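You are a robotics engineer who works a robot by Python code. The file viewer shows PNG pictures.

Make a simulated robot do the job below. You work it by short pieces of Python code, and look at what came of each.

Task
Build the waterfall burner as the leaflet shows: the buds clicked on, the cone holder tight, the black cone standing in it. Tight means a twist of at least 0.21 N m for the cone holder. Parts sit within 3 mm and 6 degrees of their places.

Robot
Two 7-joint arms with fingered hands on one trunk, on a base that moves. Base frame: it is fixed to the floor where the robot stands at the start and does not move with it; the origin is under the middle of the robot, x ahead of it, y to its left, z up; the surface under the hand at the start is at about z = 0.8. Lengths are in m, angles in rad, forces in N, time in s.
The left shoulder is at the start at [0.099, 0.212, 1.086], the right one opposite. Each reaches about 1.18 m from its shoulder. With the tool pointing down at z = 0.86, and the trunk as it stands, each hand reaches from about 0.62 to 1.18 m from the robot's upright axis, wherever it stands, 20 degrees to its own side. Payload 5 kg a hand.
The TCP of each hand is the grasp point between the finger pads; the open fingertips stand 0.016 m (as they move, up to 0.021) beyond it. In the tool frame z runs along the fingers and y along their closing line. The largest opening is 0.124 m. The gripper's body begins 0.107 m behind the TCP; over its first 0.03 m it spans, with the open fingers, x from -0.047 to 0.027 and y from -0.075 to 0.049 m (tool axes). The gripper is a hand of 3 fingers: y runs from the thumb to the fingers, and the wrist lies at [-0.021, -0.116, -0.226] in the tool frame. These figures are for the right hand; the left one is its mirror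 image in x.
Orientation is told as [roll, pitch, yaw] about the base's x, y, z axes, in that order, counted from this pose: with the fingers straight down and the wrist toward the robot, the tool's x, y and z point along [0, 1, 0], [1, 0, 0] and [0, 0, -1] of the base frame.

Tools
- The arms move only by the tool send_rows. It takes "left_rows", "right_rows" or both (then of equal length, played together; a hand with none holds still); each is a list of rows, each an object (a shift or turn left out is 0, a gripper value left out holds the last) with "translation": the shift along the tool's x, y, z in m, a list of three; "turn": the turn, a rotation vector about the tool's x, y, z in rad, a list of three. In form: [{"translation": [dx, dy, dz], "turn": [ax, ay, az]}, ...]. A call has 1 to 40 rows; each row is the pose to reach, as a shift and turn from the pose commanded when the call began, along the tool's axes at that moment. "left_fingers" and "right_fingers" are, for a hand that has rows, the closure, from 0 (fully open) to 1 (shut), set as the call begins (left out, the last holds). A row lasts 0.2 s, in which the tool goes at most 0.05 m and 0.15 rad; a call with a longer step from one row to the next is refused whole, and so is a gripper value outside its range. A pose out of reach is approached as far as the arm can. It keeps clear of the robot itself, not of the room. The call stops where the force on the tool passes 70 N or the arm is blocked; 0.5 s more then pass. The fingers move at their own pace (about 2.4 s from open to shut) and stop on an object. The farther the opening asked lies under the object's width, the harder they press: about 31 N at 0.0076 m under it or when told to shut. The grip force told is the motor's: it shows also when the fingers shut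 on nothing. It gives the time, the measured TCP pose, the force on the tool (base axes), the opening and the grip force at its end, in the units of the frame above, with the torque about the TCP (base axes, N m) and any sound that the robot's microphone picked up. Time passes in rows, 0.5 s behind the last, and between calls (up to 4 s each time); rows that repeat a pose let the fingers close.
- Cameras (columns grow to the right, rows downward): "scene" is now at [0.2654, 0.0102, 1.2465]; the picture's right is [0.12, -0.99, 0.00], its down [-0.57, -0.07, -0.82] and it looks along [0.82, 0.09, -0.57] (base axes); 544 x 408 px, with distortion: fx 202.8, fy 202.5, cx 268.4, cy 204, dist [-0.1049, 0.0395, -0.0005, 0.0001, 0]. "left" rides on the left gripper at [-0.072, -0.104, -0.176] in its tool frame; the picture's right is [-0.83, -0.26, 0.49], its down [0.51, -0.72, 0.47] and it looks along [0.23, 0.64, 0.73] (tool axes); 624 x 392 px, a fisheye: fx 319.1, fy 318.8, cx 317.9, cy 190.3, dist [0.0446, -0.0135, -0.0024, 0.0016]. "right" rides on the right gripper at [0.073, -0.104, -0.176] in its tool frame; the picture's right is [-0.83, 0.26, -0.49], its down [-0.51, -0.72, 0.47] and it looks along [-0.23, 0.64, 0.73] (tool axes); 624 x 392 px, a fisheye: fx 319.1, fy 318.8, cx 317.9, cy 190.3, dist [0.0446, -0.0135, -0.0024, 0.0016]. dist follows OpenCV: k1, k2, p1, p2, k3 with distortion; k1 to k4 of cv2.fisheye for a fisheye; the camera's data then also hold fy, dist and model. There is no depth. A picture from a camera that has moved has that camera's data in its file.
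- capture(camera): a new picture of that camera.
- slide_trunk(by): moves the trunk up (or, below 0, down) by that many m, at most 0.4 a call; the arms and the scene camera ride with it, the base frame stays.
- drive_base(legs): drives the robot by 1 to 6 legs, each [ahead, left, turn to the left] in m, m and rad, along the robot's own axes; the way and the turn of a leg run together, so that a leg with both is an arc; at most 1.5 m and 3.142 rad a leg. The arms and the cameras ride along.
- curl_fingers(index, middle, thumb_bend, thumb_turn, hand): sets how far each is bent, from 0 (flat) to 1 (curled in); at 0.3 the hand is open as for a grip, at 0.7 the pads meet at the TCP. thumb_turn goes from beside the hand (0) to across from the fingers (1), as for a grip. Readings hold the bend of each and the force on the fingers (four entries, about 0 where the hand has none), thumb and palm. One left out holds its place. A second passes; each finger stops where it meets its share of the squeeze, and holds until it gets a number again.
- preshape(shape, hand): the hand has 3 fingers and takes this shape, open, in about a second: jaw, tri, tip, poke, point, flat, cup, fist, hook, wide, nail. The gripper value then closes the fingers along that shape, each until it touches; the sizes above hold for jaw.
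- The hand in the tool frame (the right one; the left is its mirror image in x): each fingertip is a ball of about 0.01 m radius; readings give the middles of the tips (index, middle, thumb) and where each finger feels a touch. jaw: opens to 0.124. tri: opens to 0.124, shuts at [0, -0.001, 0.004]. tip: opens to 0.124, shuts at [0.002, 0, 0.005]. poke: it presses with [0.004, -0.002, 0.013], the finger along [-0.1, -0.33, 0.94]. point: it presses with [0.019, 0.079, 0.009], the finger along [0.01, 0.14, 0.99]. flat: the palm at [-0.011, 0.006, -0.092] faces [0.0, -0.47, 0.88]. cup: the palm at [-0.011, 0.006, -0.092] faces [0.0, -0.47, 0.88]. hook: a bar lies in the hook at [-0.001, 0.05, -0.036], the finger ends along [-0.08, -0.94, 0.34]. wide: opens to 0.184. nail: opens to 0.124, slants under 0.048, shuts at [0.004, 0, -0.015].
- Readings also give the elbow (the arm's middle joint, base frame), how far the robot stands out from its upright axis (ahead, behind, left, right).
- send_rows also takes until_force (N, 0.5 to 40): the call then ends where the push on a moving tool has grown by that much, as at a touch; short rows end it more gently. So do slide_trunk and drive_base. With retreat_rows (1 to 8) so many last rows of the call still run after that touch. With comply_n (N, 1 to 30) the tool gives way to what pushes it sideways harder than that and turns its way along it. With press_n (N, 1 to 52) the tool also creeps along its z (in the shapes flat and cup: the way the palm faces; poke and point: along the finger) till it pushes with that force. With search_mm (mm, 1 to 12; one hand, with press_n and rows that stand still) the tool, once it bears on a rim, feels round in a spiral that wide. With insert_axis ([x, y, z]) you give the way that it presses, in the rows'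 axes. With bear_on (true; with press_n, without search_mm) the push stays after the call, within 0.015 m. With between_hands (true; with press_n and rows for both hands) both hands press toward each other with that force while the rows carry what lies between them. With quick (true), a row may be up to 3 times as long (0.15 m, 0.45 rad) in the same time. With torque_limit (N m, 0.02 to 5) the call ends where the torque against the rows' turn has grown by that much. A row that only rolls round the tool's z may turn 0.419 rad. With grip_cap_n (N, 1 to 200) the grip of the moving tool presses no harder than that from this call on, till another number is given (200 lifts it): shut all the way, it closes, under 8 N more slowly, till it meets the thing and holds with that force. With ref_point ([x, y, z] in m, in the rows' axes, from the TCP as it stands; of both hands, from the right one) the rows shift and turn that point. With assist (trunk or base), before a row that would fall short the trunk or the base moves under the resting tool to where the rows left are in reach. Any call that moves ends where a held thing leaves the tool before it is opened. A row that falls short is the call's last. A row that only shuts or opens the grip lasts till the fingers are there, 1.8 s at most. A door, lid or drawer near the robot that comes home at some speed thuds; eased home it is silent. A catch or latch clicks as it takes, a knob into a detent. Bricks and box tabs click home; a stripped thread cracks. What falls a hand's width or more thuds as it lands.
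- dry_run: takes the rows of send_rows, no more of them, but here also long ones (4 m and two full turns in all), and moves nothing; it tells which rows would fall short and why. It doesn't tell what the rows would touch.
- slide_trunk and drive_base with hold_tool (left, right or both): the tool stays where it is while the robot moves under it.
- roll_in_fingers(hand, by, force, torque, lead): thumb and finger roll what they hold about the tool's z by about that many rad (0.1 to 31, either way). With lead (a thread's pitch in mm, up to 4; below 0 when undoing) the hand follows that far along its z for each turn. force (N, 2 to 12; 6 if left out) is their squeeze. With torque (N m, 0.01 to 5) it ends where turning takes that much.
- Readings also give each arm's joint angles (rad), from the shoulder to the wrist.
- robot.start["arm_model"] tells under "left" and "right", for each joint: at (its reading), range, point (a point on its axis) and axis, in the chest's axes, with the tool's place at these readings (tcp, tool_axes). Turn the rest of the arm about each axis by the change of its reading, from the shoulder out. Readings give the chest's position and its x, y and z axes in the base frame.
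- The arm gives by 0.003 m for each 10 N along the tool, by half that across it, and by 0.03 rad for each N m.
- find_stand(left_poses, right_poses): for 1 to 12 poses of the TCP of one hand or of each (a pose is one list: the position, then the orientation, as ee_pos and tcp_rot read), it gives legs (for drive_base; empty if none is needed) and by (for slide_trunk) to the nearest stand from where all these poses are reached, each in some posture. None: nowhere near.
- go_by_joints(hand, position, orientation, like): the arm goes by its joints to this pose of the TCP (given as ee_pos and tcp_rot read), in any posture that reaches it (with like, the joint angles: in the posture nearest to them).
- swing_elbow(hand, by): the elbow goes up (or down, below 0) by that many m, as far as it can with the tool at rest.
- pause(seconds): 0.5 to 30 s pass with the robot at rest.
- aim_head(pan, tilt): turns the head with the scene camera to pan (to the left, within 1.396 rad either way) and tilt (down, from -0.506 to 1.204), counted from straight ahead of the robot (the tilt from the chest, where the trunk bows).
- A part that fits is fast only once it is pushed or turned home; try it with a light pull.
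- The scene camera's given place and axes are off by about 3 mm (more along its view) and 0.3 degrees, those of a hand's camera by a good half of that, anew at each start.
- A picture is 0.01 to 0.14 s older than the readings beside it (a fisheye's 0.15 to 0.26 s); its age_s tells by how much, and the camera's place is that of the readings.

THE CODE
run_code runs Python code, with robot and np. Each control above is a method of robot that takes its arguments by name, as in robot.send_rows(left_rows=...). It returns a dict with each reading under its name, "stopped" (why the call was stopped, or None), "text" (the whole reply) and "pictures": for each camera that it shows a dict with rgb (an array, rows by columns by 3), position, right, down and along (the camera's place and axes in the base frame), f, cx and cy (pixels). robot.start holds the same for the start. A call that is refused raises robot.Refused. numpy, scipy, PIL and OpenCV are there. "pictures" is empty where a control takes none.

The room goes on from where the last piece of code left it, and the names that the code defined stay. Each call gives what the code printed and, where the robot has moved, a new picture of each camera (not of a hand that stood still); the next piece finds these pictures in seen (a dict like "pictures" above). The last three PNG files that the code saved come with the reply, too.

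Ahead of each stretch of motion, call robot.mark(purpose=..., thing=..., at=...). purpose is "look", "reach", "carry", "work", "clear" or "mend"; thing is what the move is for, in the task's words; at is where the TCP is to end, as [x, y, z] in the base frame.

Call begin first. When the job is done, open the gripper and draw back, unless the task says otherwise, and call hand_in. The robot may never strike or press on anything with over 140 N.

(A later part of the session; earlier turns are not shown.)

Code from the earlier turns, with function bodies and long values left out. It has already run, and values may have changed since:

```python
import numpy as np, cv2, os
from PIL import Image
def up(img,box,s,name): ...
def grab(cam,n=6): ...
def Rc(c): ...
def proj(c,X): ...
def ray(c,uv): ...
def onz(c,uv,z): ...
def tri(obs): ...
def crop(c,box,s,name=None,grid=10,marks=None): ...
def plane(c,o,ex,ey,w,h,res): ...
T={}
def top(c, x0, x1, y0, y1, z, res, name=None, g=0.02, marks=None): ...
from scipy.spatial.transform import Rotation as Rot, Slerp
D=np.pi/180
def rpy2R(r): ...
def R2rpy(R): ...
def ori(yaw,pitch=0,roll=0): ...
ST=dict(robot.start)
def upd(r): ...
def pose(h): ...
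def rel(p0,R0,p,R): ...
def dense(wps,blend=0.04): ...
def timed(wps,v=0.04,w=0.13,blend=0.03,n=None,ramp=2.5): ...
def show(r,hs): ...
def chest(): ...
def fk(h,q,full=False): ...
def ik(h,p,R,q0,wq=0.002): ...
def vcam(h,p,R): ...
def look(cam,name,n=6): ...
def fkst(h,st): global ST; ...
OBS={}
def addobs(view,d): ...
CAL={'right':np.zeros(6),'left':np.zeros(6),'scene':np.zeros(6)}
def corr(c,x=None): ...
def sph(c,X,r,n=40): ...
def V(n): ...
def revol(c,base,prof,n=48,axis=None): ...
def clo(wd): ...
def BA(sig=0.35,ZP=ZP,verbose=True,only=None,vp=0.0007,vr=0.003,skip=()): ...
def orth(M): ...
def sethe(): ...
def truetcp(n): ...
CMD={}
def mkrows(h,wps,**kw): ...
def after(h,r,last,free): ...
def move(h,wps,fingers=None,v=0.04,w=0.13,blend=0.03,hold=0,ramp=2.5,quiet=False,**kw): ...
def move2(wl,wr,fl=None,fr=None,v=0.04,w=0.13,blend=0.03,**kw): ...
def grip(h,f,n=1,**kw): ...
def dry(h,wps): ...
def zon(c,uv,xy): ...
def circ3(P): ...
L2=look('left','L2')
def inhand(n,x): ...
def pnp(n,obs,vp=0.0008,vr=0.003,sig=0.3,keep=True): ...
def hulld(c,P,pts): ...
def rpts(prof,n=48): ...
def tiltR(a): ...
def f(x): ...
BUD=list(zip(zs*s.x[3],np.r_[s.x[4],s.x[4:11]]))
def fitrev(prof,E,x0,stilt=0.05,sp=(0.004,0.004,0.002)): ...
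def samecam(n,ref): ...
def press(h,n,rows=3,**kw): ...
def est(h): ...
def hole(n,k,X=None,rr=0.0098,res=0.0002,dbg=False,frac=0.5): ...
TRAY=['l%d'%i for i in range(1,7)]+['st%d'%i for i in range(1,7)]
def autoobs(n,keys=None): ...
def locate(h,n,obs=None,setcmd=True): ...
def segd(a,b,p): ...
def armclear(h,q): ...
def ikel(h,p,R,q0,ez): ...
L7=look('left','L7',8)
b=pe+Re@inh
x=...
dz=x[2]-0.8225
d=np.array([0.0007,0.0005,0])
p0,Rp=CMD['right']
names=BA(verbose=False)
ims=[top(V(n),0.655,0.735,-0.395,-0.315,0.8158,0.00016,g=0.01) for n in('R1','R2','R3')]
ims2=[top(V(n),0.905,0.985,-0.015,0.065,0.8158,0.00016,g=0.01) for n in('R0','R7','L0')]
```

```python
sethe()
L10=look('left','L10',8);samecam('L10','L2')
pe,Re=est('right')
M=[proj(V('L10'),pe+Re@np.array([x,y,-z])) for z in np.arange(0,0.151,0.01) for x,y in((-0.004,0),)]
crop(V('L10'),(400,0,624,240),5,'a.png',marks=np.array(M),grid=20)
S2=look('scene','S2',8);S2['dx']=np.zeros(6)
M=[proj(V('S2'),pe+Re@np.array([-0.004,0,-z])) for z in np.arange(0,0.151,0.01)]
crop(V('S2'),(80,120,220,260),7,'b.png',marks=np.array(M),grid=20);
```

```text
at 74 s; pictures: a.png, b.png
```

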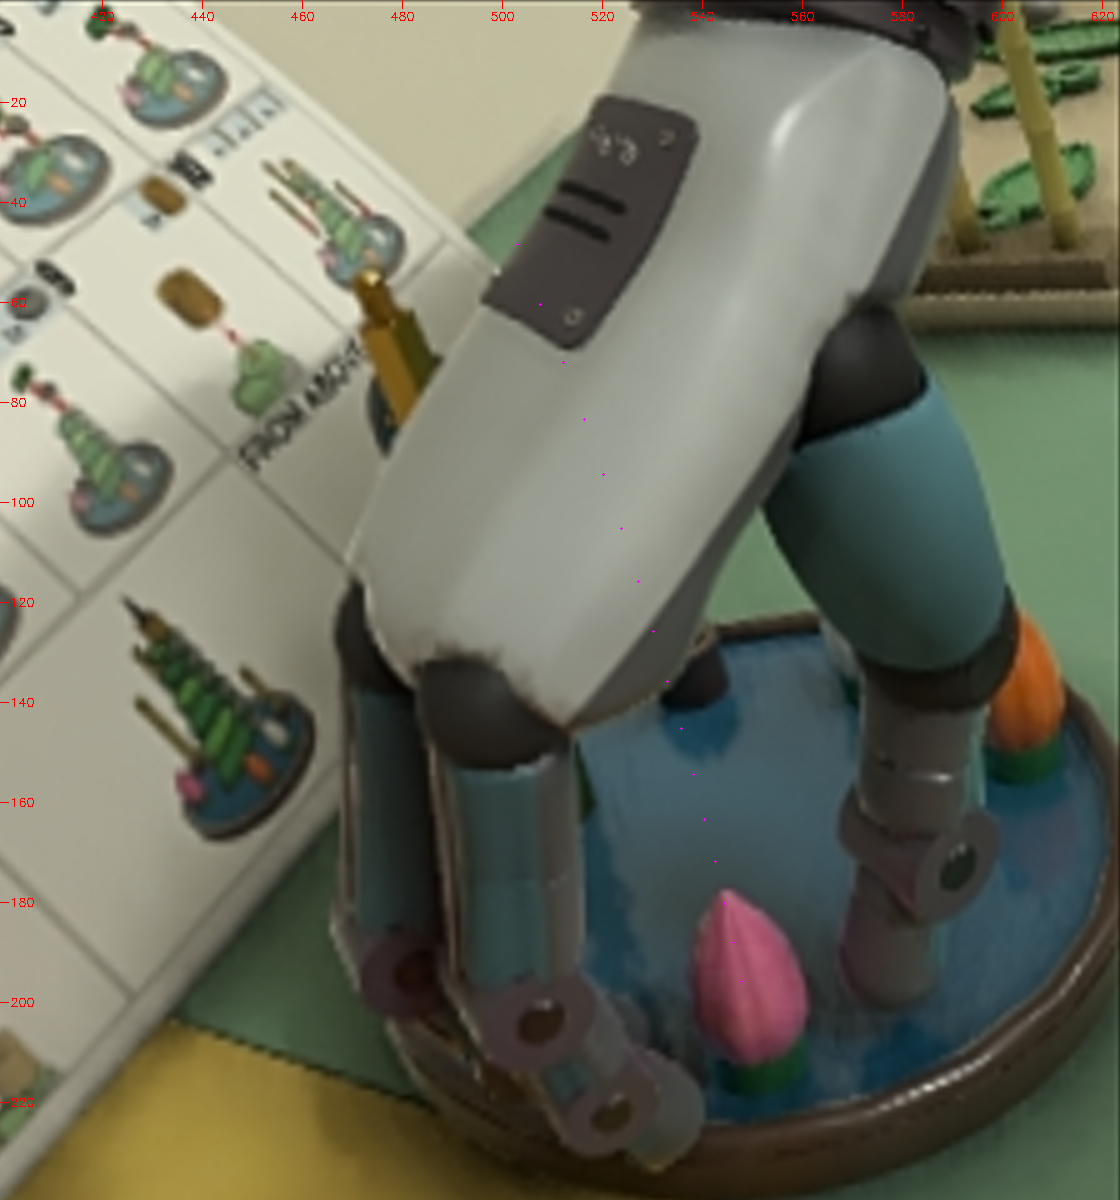

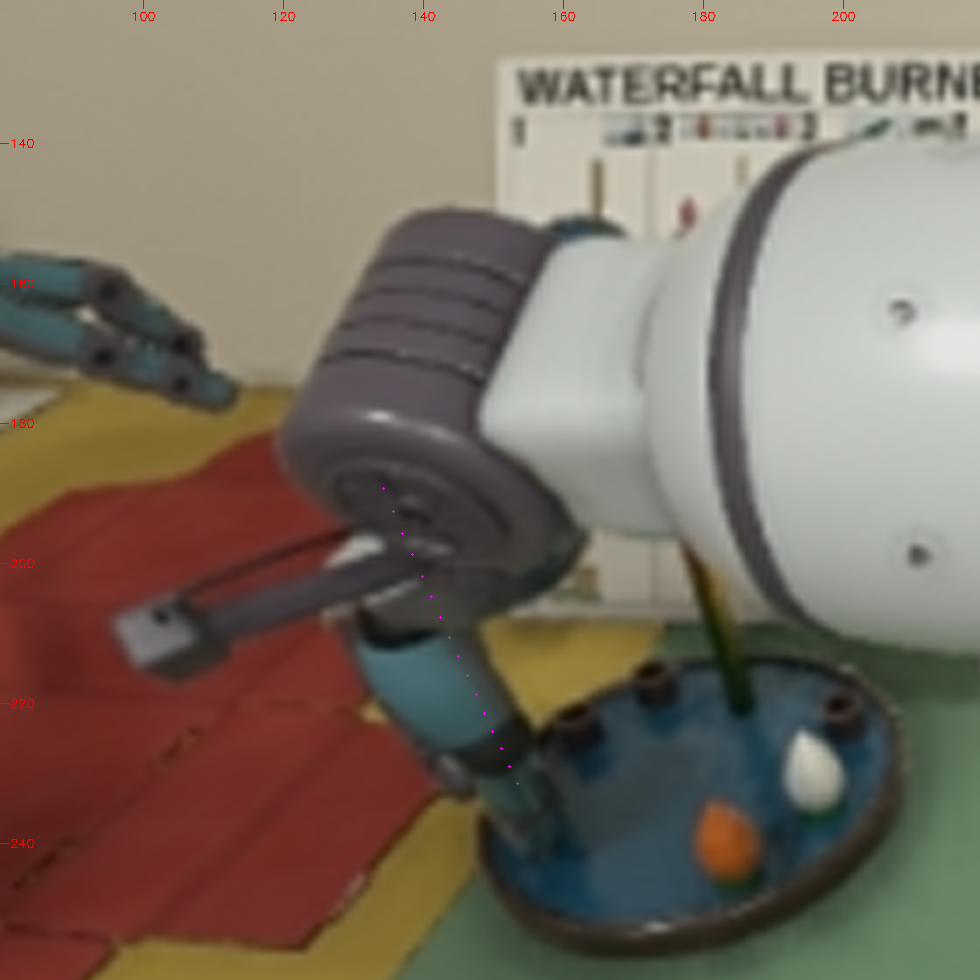

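```python
GS=np.array([-0.004,0.001,0])
p0,Rp=CMD['right']
Rg=ori(75);ph=np.r_[T['st5'][:2],0.85]-Rg@GS
robot.mark(purpose='reach',thing='stone',at=ph.tolist())
wps=[(np.r_[p0[:2],0.92],ori(55)),(np.array([0.645,0.25,0.975]),ori(60)),(np.array([0.66,-0.06,0.985]),ori(70)),(np.r_[ph[0],ph[1]+0.01,0.93],Rg),(ph,Rg)]
r=move('right',wps,blend=0.035,fingers=clo(0.044))
locate('right','R14')
c=V('R14');o=hole('R14','st5',rr=0.0105,dbg=True)
top(c,0.64,0.78,-0.28,-0.14,0.8157,0.0002,'a.png',marks=[T['st5']]);print(o[:2],proj(c,T['st5']))
```

```text
right pos [0.6866, -0.2075, 0.8542] rpy [ 0.1  0.2 75.1] F [0.7, -1.1, 0.0] T [-0.02, 0.01, 0.03] w 0.0443 gf 0.1
  tips [[0.0087, 0.0317, 0.0037], [-0.0146, 0.0325, 0.005], [0.0004, -0.0331, 0.0044]] ff [0.0, 0.0, 0.1, 0.1, 0.0, 0.0] q [1.997, 1.087, -1.321, 1.913, 1.831, -1.107, -0.562] el [0.3496, -0.6157, 1.0434]
   t: 79.0 | right joints allow a turn about the tool's z of: [3.142, -2.793] | stopped: None
   cmd [ 0.687  -0.2079  0.85  ]
['l1', 'l2', 'st5']
R14 dx [0.22 0.53 0.36] [ 0.06  0.01 -0.06] res [-0.2 -0.1 -0.2 -0.   0.4  0.2]
true [ 0.6868 -0.2084  0.8538] [ 0.21  0.2  75.03] est [ 0.6864 -0.2078  0.8545] [ 0.1   0.19 75.06] cmd [ 0.687  -0.2079  0.85  ] [ 0.  0. 75.]
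(array([299.92219306, 269.53533067]), 0.00018266000000000002) [300.29042109 269.76064944]
at 79 s; pictures: scene, right, a.png
```

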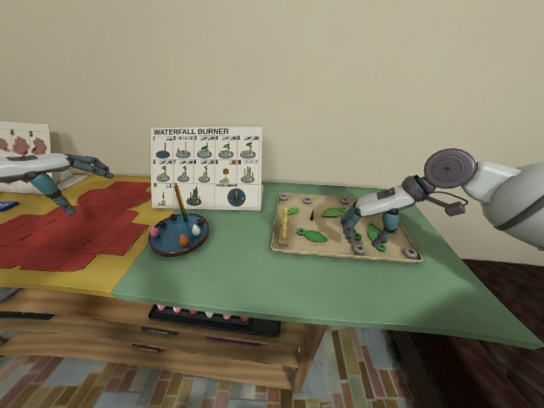

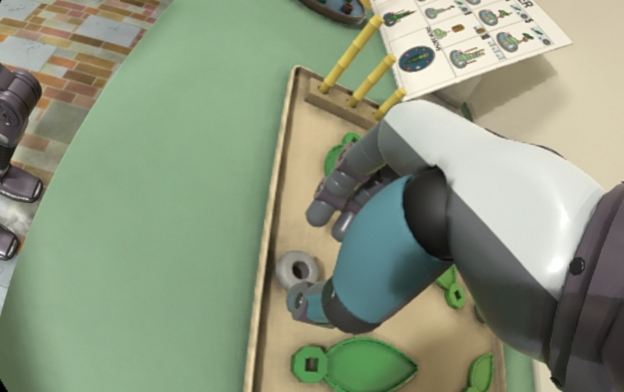

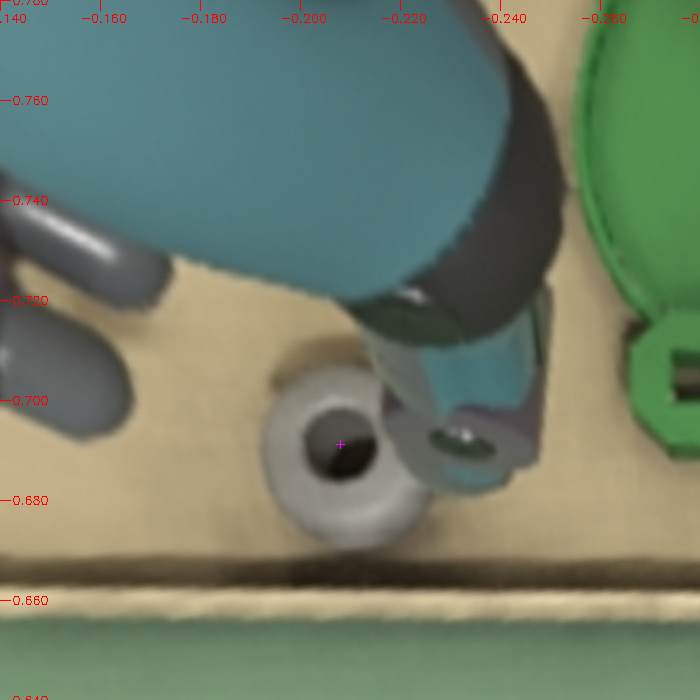

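```python
pg=np.r_[T['st5'][:2],0.8145]-Rg@GS
robot.mark(purpose='reach',thing='stone',at=(pg+[0,0,0.003]).tolist())
r=move('right',[(np.r_[pg[:2],0.84],Rg),(pg,Rg)],v=0.005,blend=0.003,ramp=1,until_force=1.8)
locate('right','R15',setcmd=False)
```

```text
right pos [0.6867, -0.2063, 0.82] rpy [ 0.1  0.2 75.1] F [1.2, -0.4, 1.6] T [0.06, -0.02, -0.01] w 0.0439 gf 0.1
  tips [[0.009, 0.032, 0.0048], [-0.0145, 0.0308, 0.0053], [0.0004, -0.0331, 0.0044]] ff [1.8, 0.0, 0.0, 0.0, 0.0, 0.0] q [1.943, 1.084, -1.325, 1.911, 1.798, -1.066, -0.579] el [0.3469, -0.6151, 1.0245]
   t: 81.3 | right_touch: [[0.0143, 0.0338, 0.0174], -, -] | right joints allow a turn about the tool's z of: [3.142, -2.793] | stopped in row 9 (right hand): the force on the tool changed by as much as was asked; the commanded pose now lies on the row's line, as far along as the tool got | stopped: stopped in row 9 (right hand): the force on the tool changed by as much as was asked; the commanded pose now lies on the row's line, as far along as the tool got
   cmd [ 0.6865 -0.2063  0.821 ]
['l1', 'st5']
R15 dx [-0.07 -0.05  0.45] [-0.04  0.01 -0.01] res [-0.1 -0.2  0.   0.2]
true [ 0.6871 -0.2066  0.8194] [5.000e-02 8.000e-02 7.501e+01] est [ 0.6865 -0.2063  0.821 ] [5.000e-02 9.000e-02 7.503e+01] cmd [ 0.6865 -0.2063  0.821 ] [ 0.  0. 75.]
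at 81 s; pictures: scene, right
```

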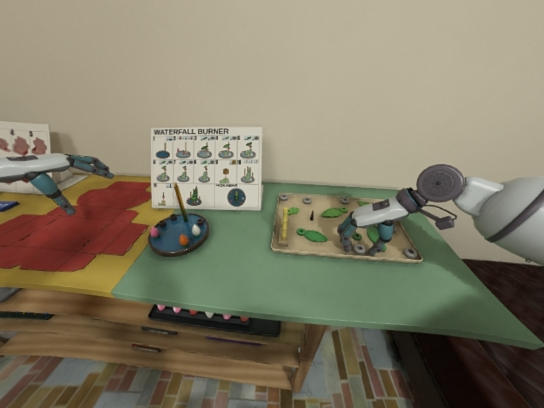

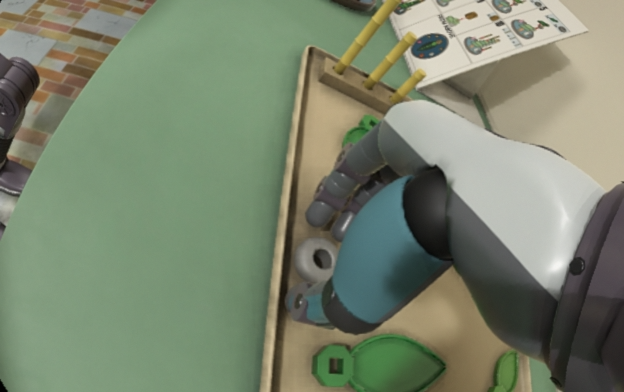

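```python
r=grip('right',1.0,grip_cap_n=6)
print(ST.get('right_touch'))
locate('right','R16',setcmd=False)
Image.fromarray(np.hstack([crop(V(n),(270,200,360,310),7) for n in('R15','R16')])).save('a.png')
```

```text
right pos [0.6869, -0.2068, 0.8197] rpy [-0.3 -0.2 75. ] F [0.2, 0.0, 2.2] T [0.02, 0.02, 0.0] w 0.0275 gf 5.8
  tips [[0.0091, 0.0199, 0.0049], [-0.0159, 0.0229, 0.0043], [-0.0003, -0.025, 0.0033]] ff [4.0, 2.2, 0.0, 0.0, 4.6, 0.1] q [1.939, 1.087, -1.323, 1.915, 1.794, -1.058, -0.583] el [0.3444, -0.6172, 1.0265]
   t: 82.8 | left_mean force: [0.31, -0.01, -0.27] | right_mean force: [-0.12, 0.36, 2.39] | right_touch: [[0.0087, 0.0162, 0.008], [-0.0125, 0.0153, 0.0049], [-0.0032, -0.0169, 0.0046]] | right joints allow a turn about the tool's z of: [3.142, -2.793] | stopped: None
[[0.0087, 0.0162, 0.008], [-0.0125, 0.0153, 0.0049], [-0.0032, -0.0169, 0.0046]]
['l1']
R16 dx [-0.15 -0.06  0.04] [-0.01  0.02 -0.01] res [-0. -0.]
true [ 0.6856 -0.2078  0.8211] [-0.32 -0.24 75.08] est [ 0.6868 -0.2065  0.8204] [-0.36 -0.22 75.06] cmd [ 0.6865 -0.2063  0.821 ] [ 0.  0. 75.]
at 83 s; pictures: scene, right, a.png
```

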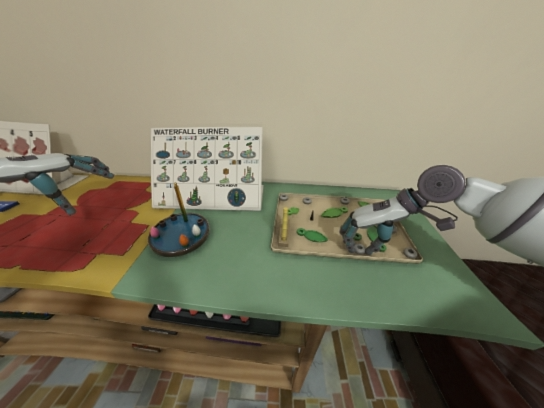

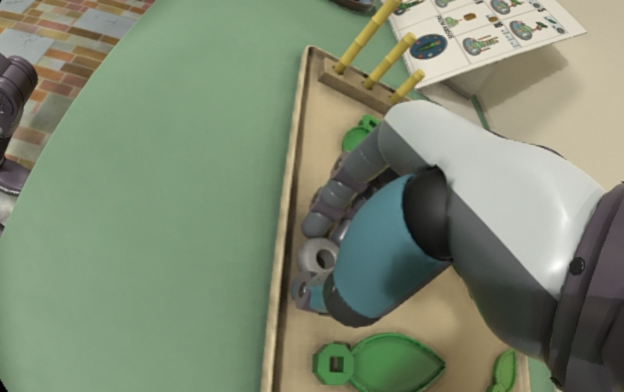

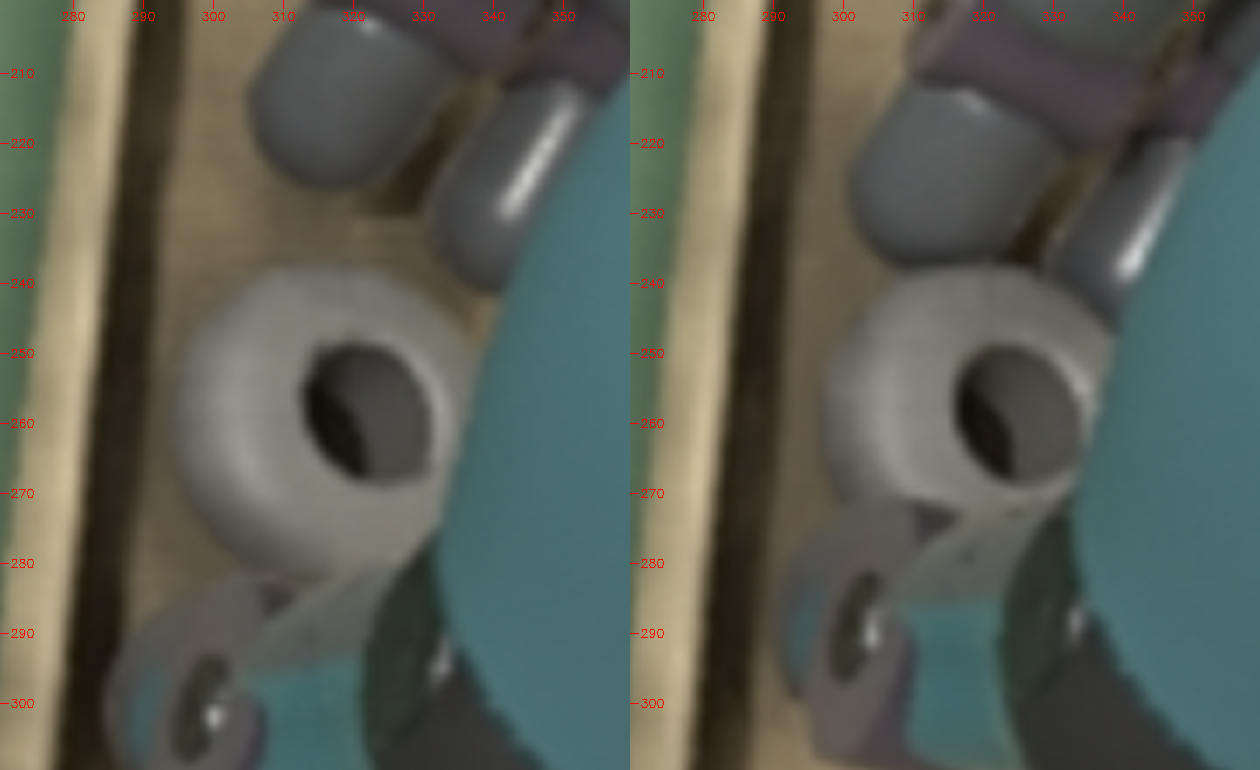

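```python
p0,Rp=CMD['right']
robot.mark(purpose='carry',thing='stone',at=[0.741,0.343,0.99])
r=move('right',[(p0+[0,0,0.04],Rp)],v=0.012)
look('right','R17',4)
Image.fromarray(np.hstack([crop(V(n),(270,200,360,310),7) for n in('R16','R17')])).save('a.png')
# rod geometry from the clear left-camera view and the right view of its side
def rodpts(c0,a,psi,z0,z1):
    cs=np.array([[1,1],[1,-1],[-1,-1],[-1,1]])*a/2@np.array([[np.cos(psi),np.sin(psi)],[-np.sin(psi),np.cos(psi)]])
    return np.array([[c0[0]+x,c0[1]+y,z] for z in(z0,z1) for x,y in cs])
samecam('L7','L2');L7['dx']=L2['dx']
M=rodpts(T['rodtop'],0.009,0,0.8138,0.949)
Image.fromarray(np.hstack([crop(V('L1'),(462,46,502,86),18,marks=proj(V('L1'),M)),crop(V('L1'),(495,135,535,175),18,marks=proj(V('L1'),M))])).save('b.png')
crop(V('L0'),(415,275,465,325),18,'c.png',marks=proj(V('L0'),M));
```

```text
right pos [0.6868, -0.2081, 0.8415] rpy [-0.3 -0.2 75.1] F [0.6, -0.5, 0.2] T [0.0, -0.01, -0.02] w 0.0117 gf 0.1
  tips [[0.0089, 0.0134, 0.0047], [-0.0162, 0.0167, 0.0044], [0.0003, -0.0191, 0.0044]] ff [0.0, 0.0, 0.0, 0.0, 0.0, 0.0] q [1.955, 1.087, -1.299, 1.918, 1.806, -1.091, -0.567] el [0.3477, -0.6195, 1.0318]
   t: 84.2 | right joints allow a turn about the tool's z of: [3.142, -2.793] | stopped in row 5 (right hand): the held thing left the tool; the commanded pose is now the measured one | stopped: stopped in row 5 (right hand): the held thing left the tool; the commanded pose is now the measured one
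   cmd [ 0.6866 -0.2076  0.8413]
at 84 s; pictures: scene, right, a.png, b.png, c.png
```

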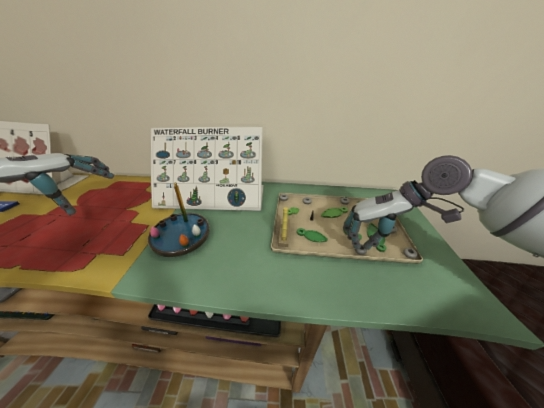

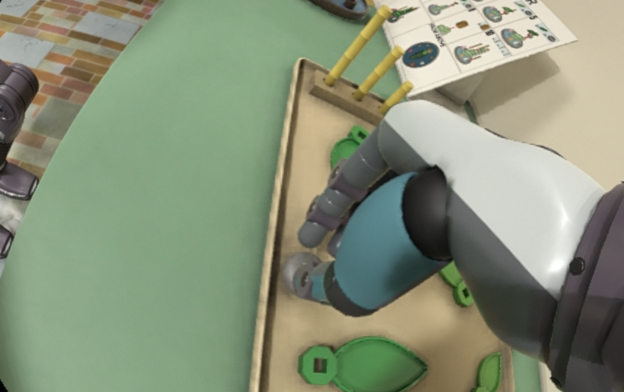

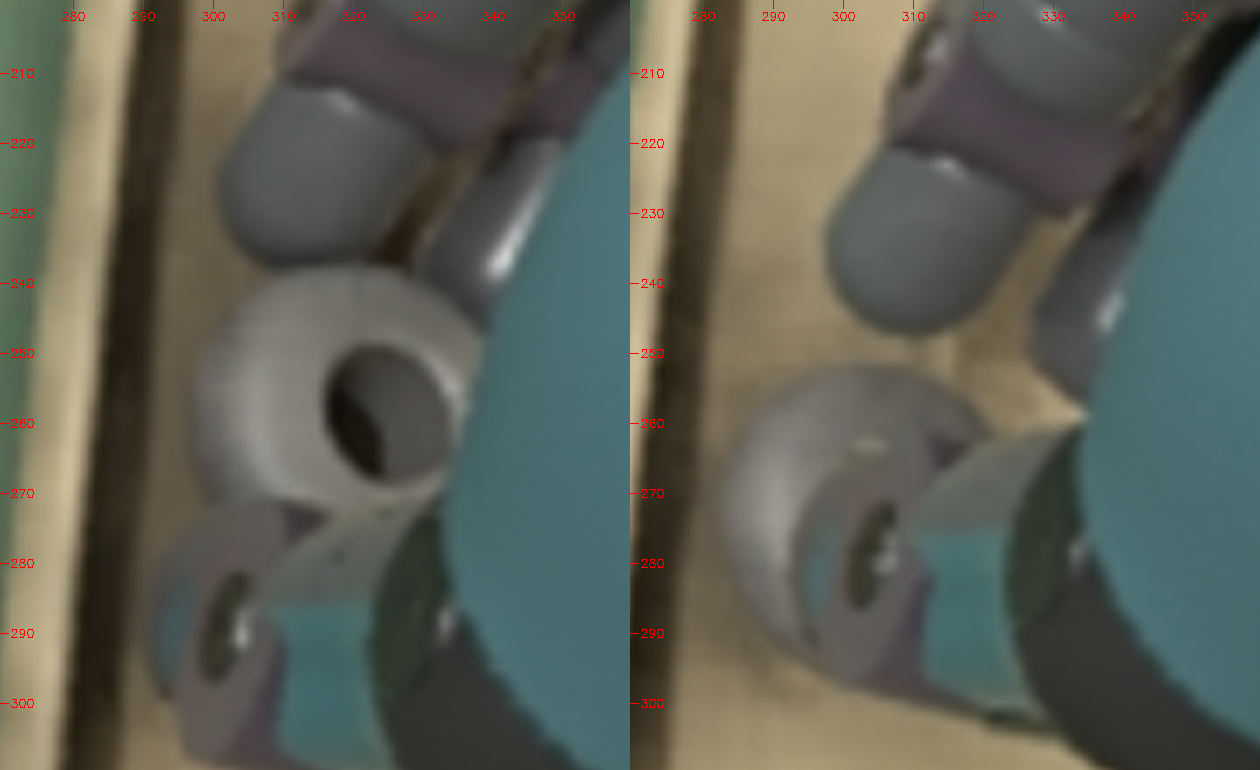

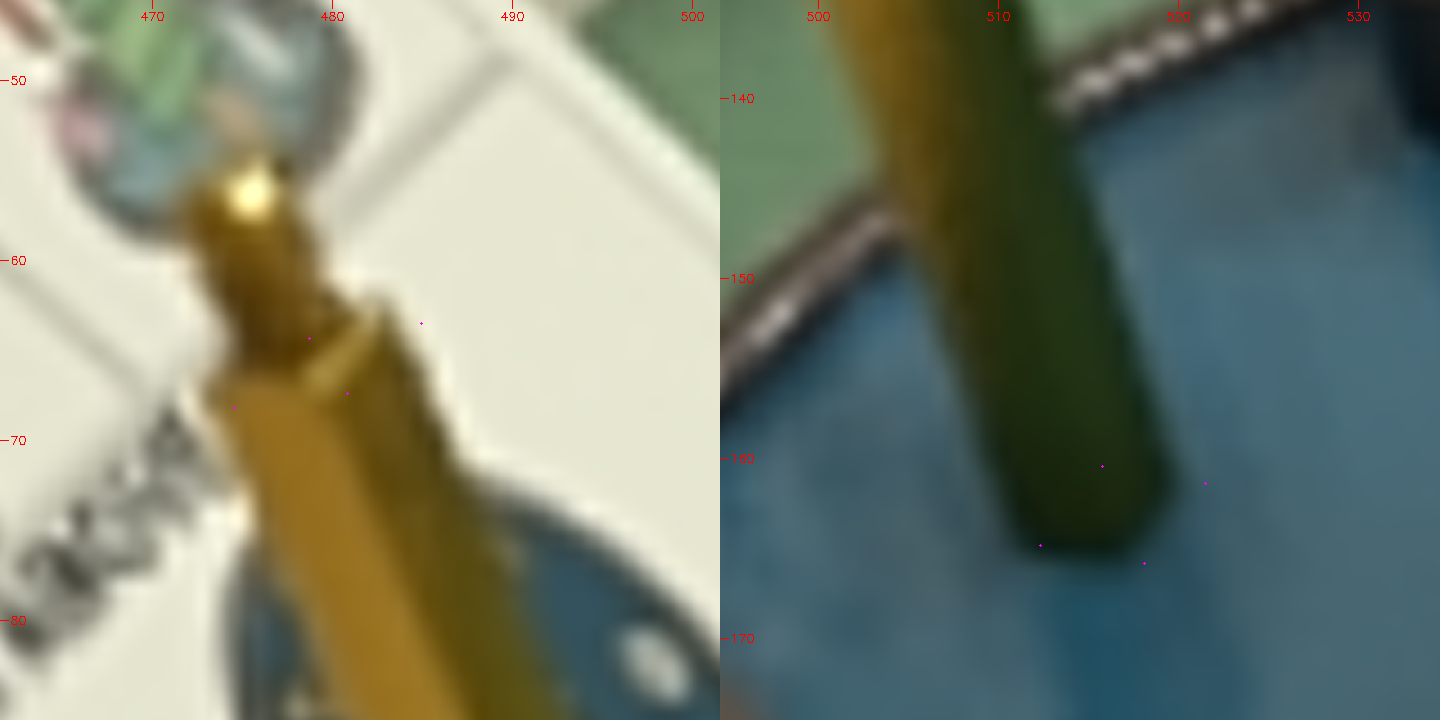

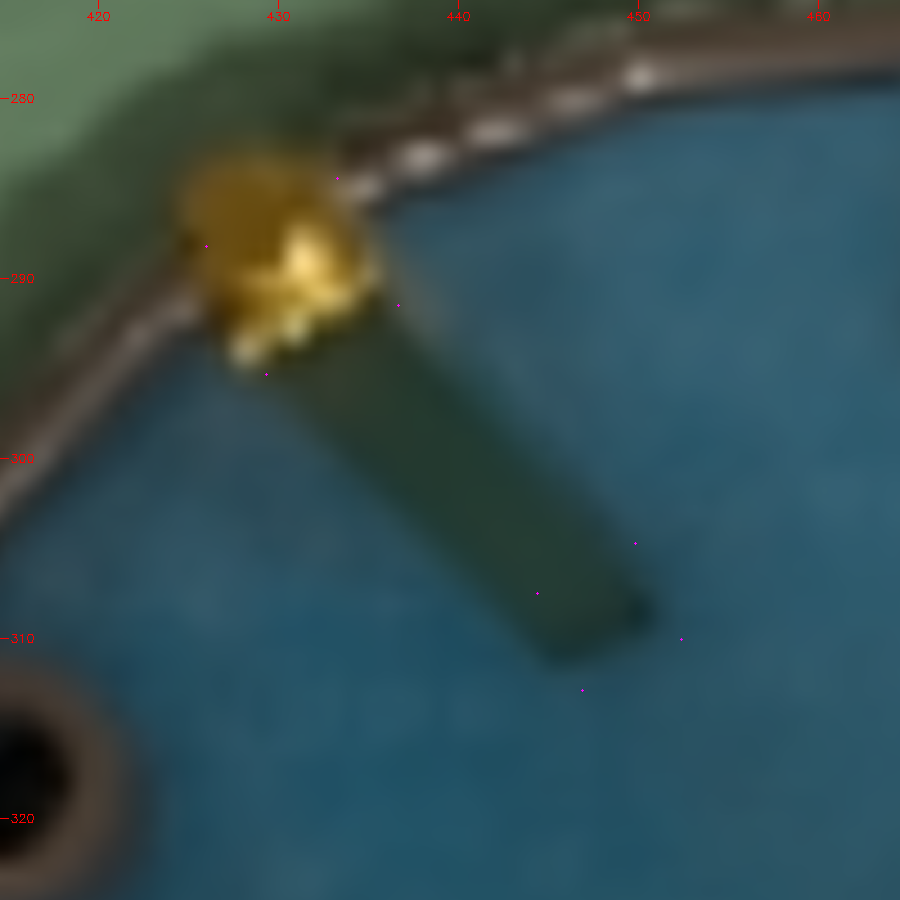

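```python
robot.mark(purpose='mend',thing='stone',at=[0.69,-0.208,0.81])
r=upd(robot.preshape(shape='nail',hand='right'));show(r,['right'])
r=grip('right',clo(0.044))
locate('right','R18')
print(ST['right_bend'])
crop(V('R18'),(250,170,380,330),6,'a.png');
```

```text
right pos [0.6865, -0.2081, 0.8415] rpy [-0.5 -0.2 75.1] F [-0.2, 0.1, -0.2] T [0.01, 0.01, 0.01] w 0.1162 gf 0.1
  tips [[0.0012, 0.0694, 0.0042], [-0.0128, -0.0052, -0.0549], [-0.0001, -0.0709, 0.0029]] ff [0.1, 0.0, 0.0, 0.0, 0.1, 0.0] q [1.953, 1.087, -1.299, 1.918, 1.806, -1.091, -0.567] el [0.3477, -0.6195, 1.0318]
   t: 85.3 | stopped: None
right pos [0.6865, -0.2081, 0.8414] rpy [-0.3 -0.1 75.2] F [-0.2, -0.2, -1.0] T [-0.03, 0.0, -0.02] w 0.0435 gf 0.1
  tips [[0.0031, 0.0317, -0.0154], [-0.0131, -0.0041, -0.0569], [0.003, -0.0315, -0.0162]] ff [0.1, 0.0, 0.0, 0.0, 0.0, 0.0] q [1.953, 1.087, -1.299, 1.918, 1.806, -1.091, -0.567] el [0.3477, -0.6195, 1.0318]
   t: 87.8 | left_mean force: [0.15, 0.05, -0.09] | right_mean force: [0.04, 0.11, 0.13] | right joints allow a turn about the tool's z of: [3.142, -2.793] | stopped: None
['l1', 'st2']
R18 dx [-1.72  0.5  -2.66] [-0.22  0.02  0.25] res [-0.5  0.8  0.4 -1.1]
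true [ 0.6855 -0.2071  0.8415] [-0.41 -0.21 75.38] est [ 0.6862 -0.2076  0.8407] [-0.24 -0.08 75.07] cmd [ 0.6866 -0.2076  0.8413] [ 0.  0. 75.]
[0.66, 0.93, 0.47, 1.0]
at 88 s; pictures: scene, right, a.png
```

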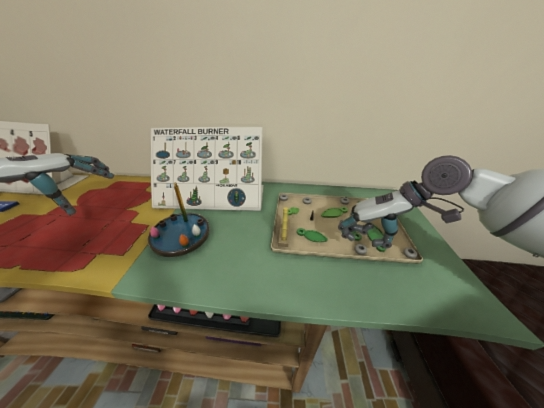

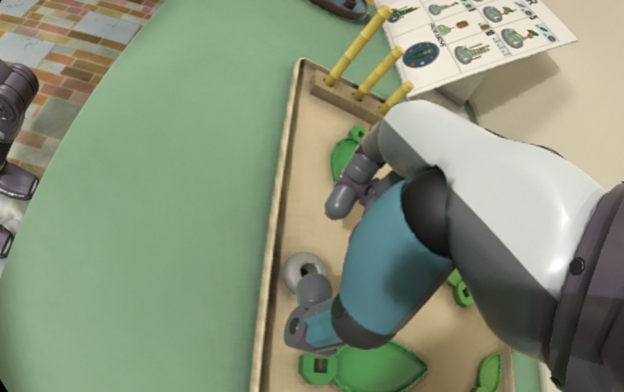

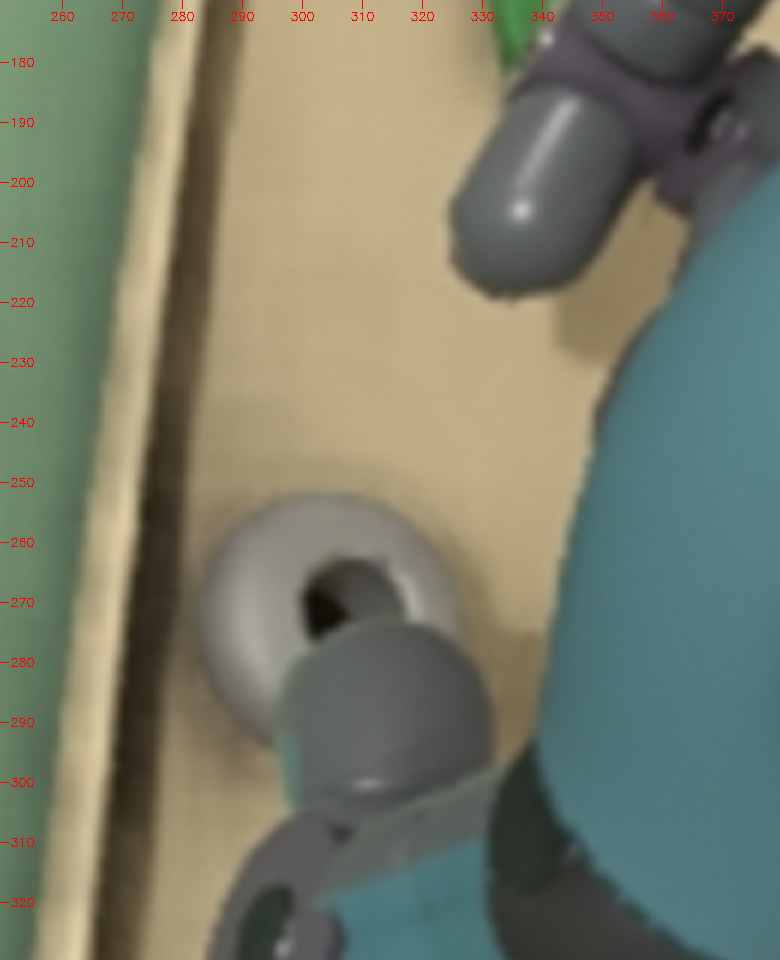

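```python
S3=look('scene','S3',20);S3['dx']=np.zeros(6)
pe,Re=est('right')
M=[proj(V('S3'),pe+Re@np.array(t)) for t in ST['right_fingertips']]+[proj(V('S3'),pe)]
crop(V('S3'),(325,150,455,270),10,'a.png',marks=np.array(M))
ims=[]
for th in(0,12,24):
    d=np.array([np.sin(th*D),0,-np.cos(th*D)]);pt,Rt=truetcp('R18')
    M=[proj(V('R18'),pt+Rt@(np.array([0.003,0,-0.012])+d*s)) for s in np.arange(0,0.131,0.01)];ims.append(M)
crop(V('R18'),(280,80,624,392),3.5,'b.png',marks=np.vstack(ims),grid=20);
```

```text
at 88 s; pictures: a.png, b.png
```

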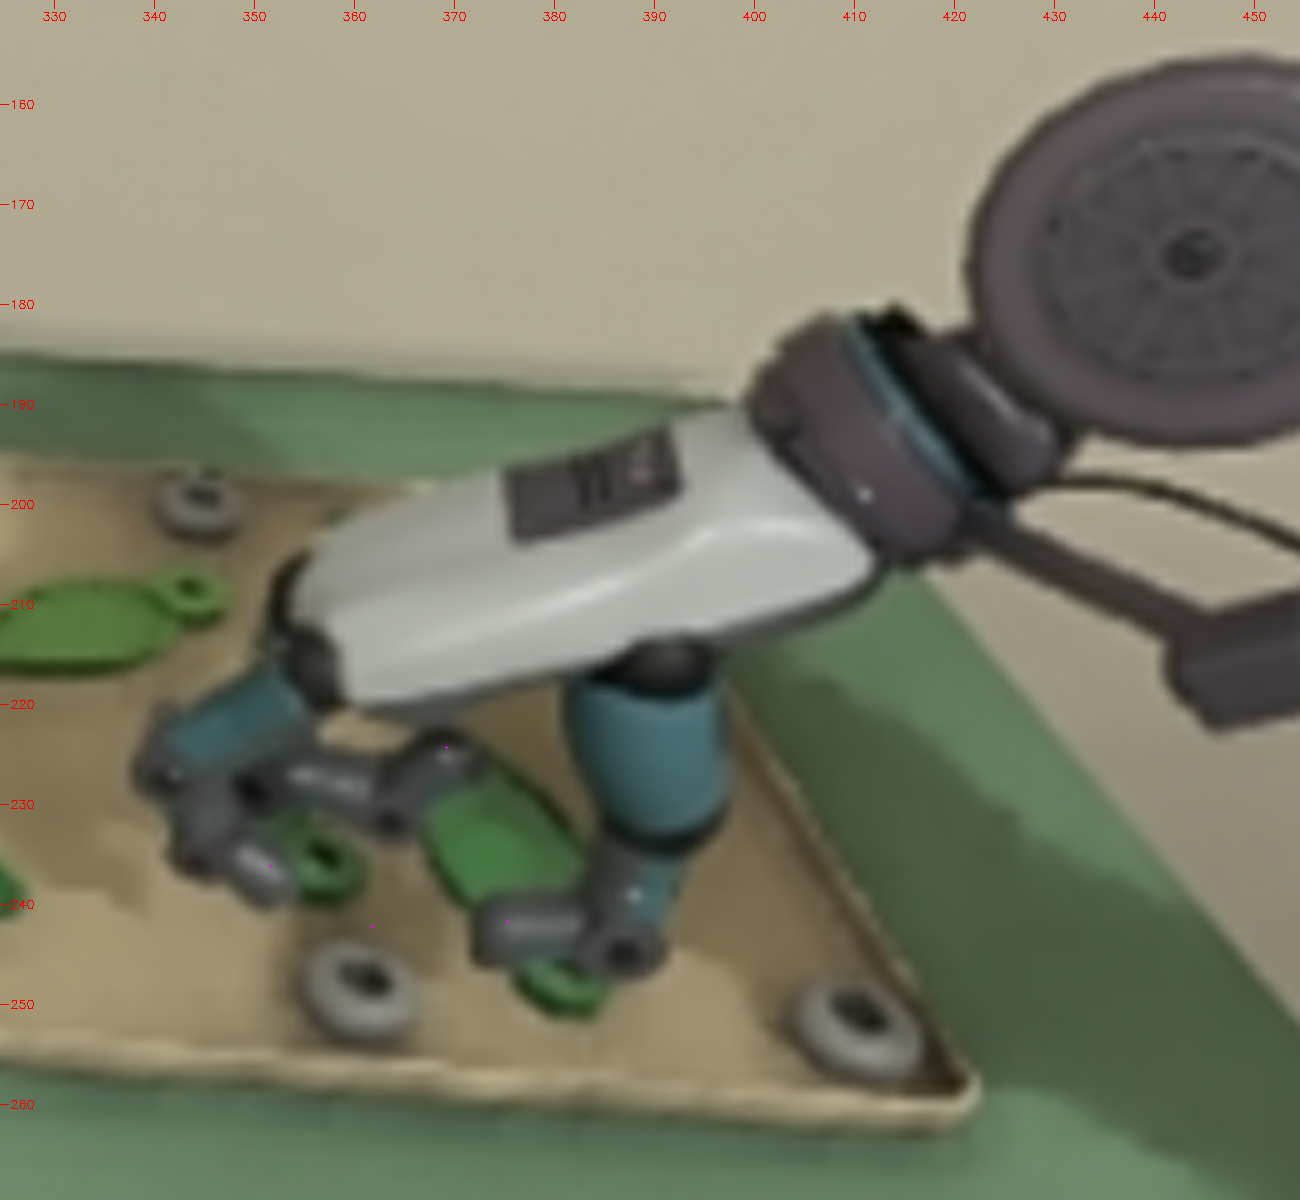

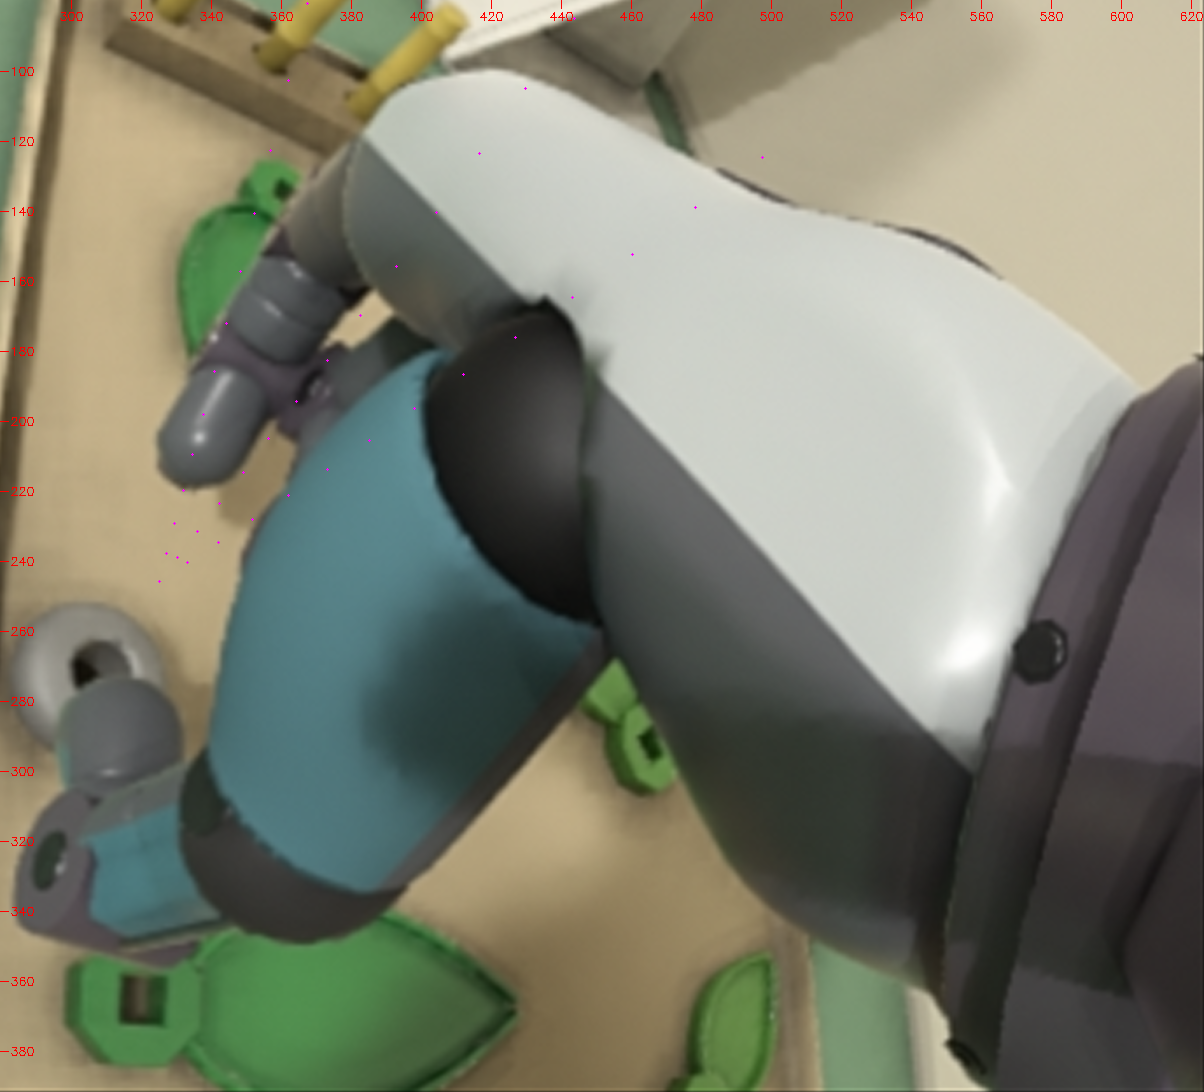

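```python
pt,Rt=truetcp('R18')
def intool(n,uv,xp):
    c=V(n);o=Rt.T@(c['position']-pt);v=Rt.T@ray(c,uv)[0];return o+v*(xp-o[0])/v[0]
X,e=tri([(V('S3'),(387,244.7)),(V('R18'),(293.5,324))]);print('thumb IP',(Rt.T@(X-pt)).round(4),e)
for nm,uv,xp in(('thumbIP',(387,244.7),0.014),('idx tip',(351.5,236.3),0.003),('idx DIP',(344,234.5),0.012),('idx PIP',(341,227),0.013),('mid DIP',(363.7,231),-0.005),('mid PIP',(350,228.3),-0.005),('mid tip',(369,224.5),-0.013),('th tip',(375,243),0.003)):
    print(nm,intool('S3',uv,xp).round(4))
print('R18 thumb IP',intool('R18',(293.5,324),0.014).round(4))
def lean(yaw,th,h='right'): return ori(yaw)@Rot.from_rotvec([0,th*D*(1 if h=='right' else -1),0]).as_matrix()
NP=np.array([0.003,0,-0.0158])
def tcp_for(pinch,R,np_=NP): return np.asarray(pinch)-R@np_
R_=lean(78,24);Rr=lean(90,24)
w=[(tcp_for([0.691,-0.208,0.813],R_),R_),(tcp_for([0.691,-0.208,1.0],R_),R_),(tcp_for([0.745,0.343,1.0],Rr),Rr),(tcp_for([0.745,0.343,0.835],Rr),Rr)]
print(dry('right',w))
for p,R in w:
    for ez in(1.0,1.06):
        q,e=ikel('right',p,R,np.array([2.1,0,-1.4,1.2,1.7,-1.0,-0.4]),ez);print(q.round(2),round(e,4),armclear('right',q))
```

```text
thumb IP [ 0.0112 -0.0592 -0.0223] [array([-0., -0.]), array([-0.2,  0.1])]
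thumbIP [ 0.014  -0.0583 -0.0245]
idx tip [ 0.003   0.0316 -0.0147]
idx DIP [ 0.012   0.0532 -0.0224]
idx PIP [ 0.013   0.0664 -0.0467]
mid DIP [-0.005   0.0047 -0.0365]
mid PIP [-0.005   0.0409 -0.0349]
mid tip [-0.013  -0.0039 -0.056 ]
th tip [ 0.003  -0.0324 -0.011 ]
R18 thumb IP [ 0.014  -0.0613 -0.0294]
every row is in reach
right fingertips at the last pose, as now bent (base frame): [[0.748, 0.375, 0.834], [0.78, 0.339, 0.865], [0.748, 0.311, 0.834]]
[ 1.9   0.94 -1.32  1.6   2.11 -1.33 -0.67] 0.0 (array([0.369, 1.   ]), array([ 0.396, -0.578,  1.   ]))
[ 2.13  0.95 -1.66  1.6   2.27 -1.21 -0.76] 0.0 (array([0.369, 1.   ]), array([ 0.404, -0.581,  1.06 ]))
[ 1.88  0.85 -0.88  1.6   2.06 -1.67 -0.39] 0.0 (array([0.441, 1.   ]), array([ 0.426, -0.552,  1.   ]))
[ 2.08  0.92 -1.19  1.6   2.2  -1.54 -0.47] 0.0 (array([0.441, 1.   ]), array([ 0.413, -0.573,  1.06 ]))
[ 1.93 -0.4  -0.42  0.79  1.11 -1.82 -0.47] 0.0 (array([0.151, 0.256]), array([ 0.527, -0.012,  1.   ]))
[ 2.11 -0.21 -1.03  0.79  1.77 -1.55 -0.43] 0.0 (array([0.173, 0.281]), array([ 0.56 , -0.083,  1.06 ]))
[ 2.   -0.15 -1.31  0.8   1.92 -1.33 -0.57] 0.0 (array([0.08 , 0.404]), array([ 0.559, -0.104,  1.   ]))
[ 2.16 -0.14 -1.67  0.8   2.33 -1.19 -0.66] 0.0 (array([0.112, 0.432]), array([ 0.567, -0.109,  1.06 ]))
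at 88 s; pictures: scene
```

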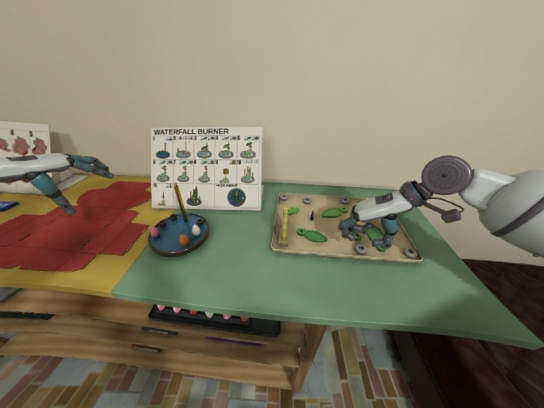

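```python
p10=np.array([0.6574,0.4077,0.837]);R10_=rpy2R(np.array([-1.0,-0.2,54.6])*D)
def planeT(n,a,b,p,R):
    c=V(n);o=R.T@(c['position']-p);v=ray(c,[a,b])@R;nn=np.cross(v[0],v[1]);nn/=np.linalg.norm(nn);return nn,nn@o
n1,d1=planeT('R18',(384,119),(427,165),pt,Rt);n2,d2=planeT('L10',(512.5,145),(557,93),p10,R10_);n3,d3=planeT('S3',(359,220.3),(383,216.3),pt,Rt)
print(np.degrees(np.arccos(abs(n1@n2))),np.degrees(np.arccos(abs(n1@n3))))
for y in(0.03,0.015,0,-0.015,-0.03):
    print(y,np.linalg.solve([n1,n2,[0,1,0]],[d1,d2,y]).round(4),np.linalg.solve([n1,n3,[0,1,0]],[d1,d3,y]).round(4))
```

```text
26.11076234240492 26.29666976405021
0.03 [ 0.0315  0.03   -0.0951] [ 0.0306  0.03   -0.095 ]
0.015 [ 0.0328  0.015  -0.1035] [ 0.0303  0.015  -0.103 ]
0 [ 0.0342  0.     -0.1118] [ 0.0301  0.     -0.111 ]
-0.015 [ 0.0355 -0.015  -0.1201] [ 0.0298 -0.015  -0.119 ]
-0.03 [ 0.0369 -0.03   -0.1284] [ 0.0295 -0.03   -0.127 ]
at 88 s; pictures: none, as the robot has not moved
```

```python
TRAY.remove('st5')
OBS['st2'].pop('R18',None)
pnp('R18',{'l1':OBS['l1']['R18']},keep=False)
s5=onz(V('R18'),(308.6,272),0.8157);print(s5,onz(V('R16'),(325,258.6),0.8157),T['st5'])
CMD['right']=(est('right')[0]*0.5+truetcp('R18')[0]*0.5,est('right')[1])
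Rg=lean(78,21);pg=tcp_for(np.r_[s5[:2],0.811],Rg)
robot.mark(purpose='reach',thing='stone',at=pg.tolist())
r=move('right',[(pg+[0,0,0.03],Rg),(pg+[0,0,0.012],Rg)],v=0.012,w=0.12,blend=0.008)
locate('right','R19',setcmd=False)
o=hole('R19','st5',X=s5,rr=0.0105);pt,Rt=truetcp('R19');s5=onz(V('R19'),o[0],0.8157);print(o,s5,'pinch',pt+Rt@NP)
crop(V('R19'),(250,170,380,330),6,'a.png',marks=[o[0]]);
```

```text
R18 dx [-0.86  0.67 -0.4 ] [ 0.15  0.14 -0.09] res [-0.1  0.1]
[ 0.69150144 -0.21277065  0.8157    ] [ 0.69312346 -0.2079032   0.8157    ] [ 0.69113543 -0.20801391  0.81562414]
right pos [0.6895, -0.2121, 0.8073] rpy [21.1  0.  77.9] F [-0.4, 0.0, -0.2] T [0.0, 0.0, 0.02] w 0.0438 gf 0.0
  tips [[0.0031, 0.0317, -0.0154], [-0.0131, -0.0041, -0.0569], [0.0028, -0.032, -0.0166]] ff [0.1, 0.0, 0.0, 0.0, 0.0, 0.0] q [1.906, 0.962, -1.311, 1.637, 2.086, -1.318, -0.667] el [0.3911, -0.5845, 1.0047]
   t: 89.5 | right joints allow a turn about the tool's z of: [3.84, -2.269] | stopped: None
   cmd [ 0.6887 -0.2122  0.8072]
['l3', 'l6', 'st1']
R19 dx [ 0.72 -0.07  0.3 ] [ 0.07  0.   -0.19] res [ 0.5 -0.4 -0.3  0.3 -0.3  0.3]
true [ 0.6905 -0.2104  0.8081] [2.128e+01 7.000e-02 7.774e+01] est [ 0.6888 -0.2114  0.8074] [2.113e+01 2.000e-02 7.794e+01] cmd [ 0.6887 -0.2122  0.8072] [21.  0. 78.]
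(array([323.5896548 , 249.98553018]), 0.0001699) [ 0.69193506 -0.21139415  0.8157    ] pinch [ 0.69334229 -0.21101574  0.82390596]
at 90 s; pictures: scene, right, a.png
```

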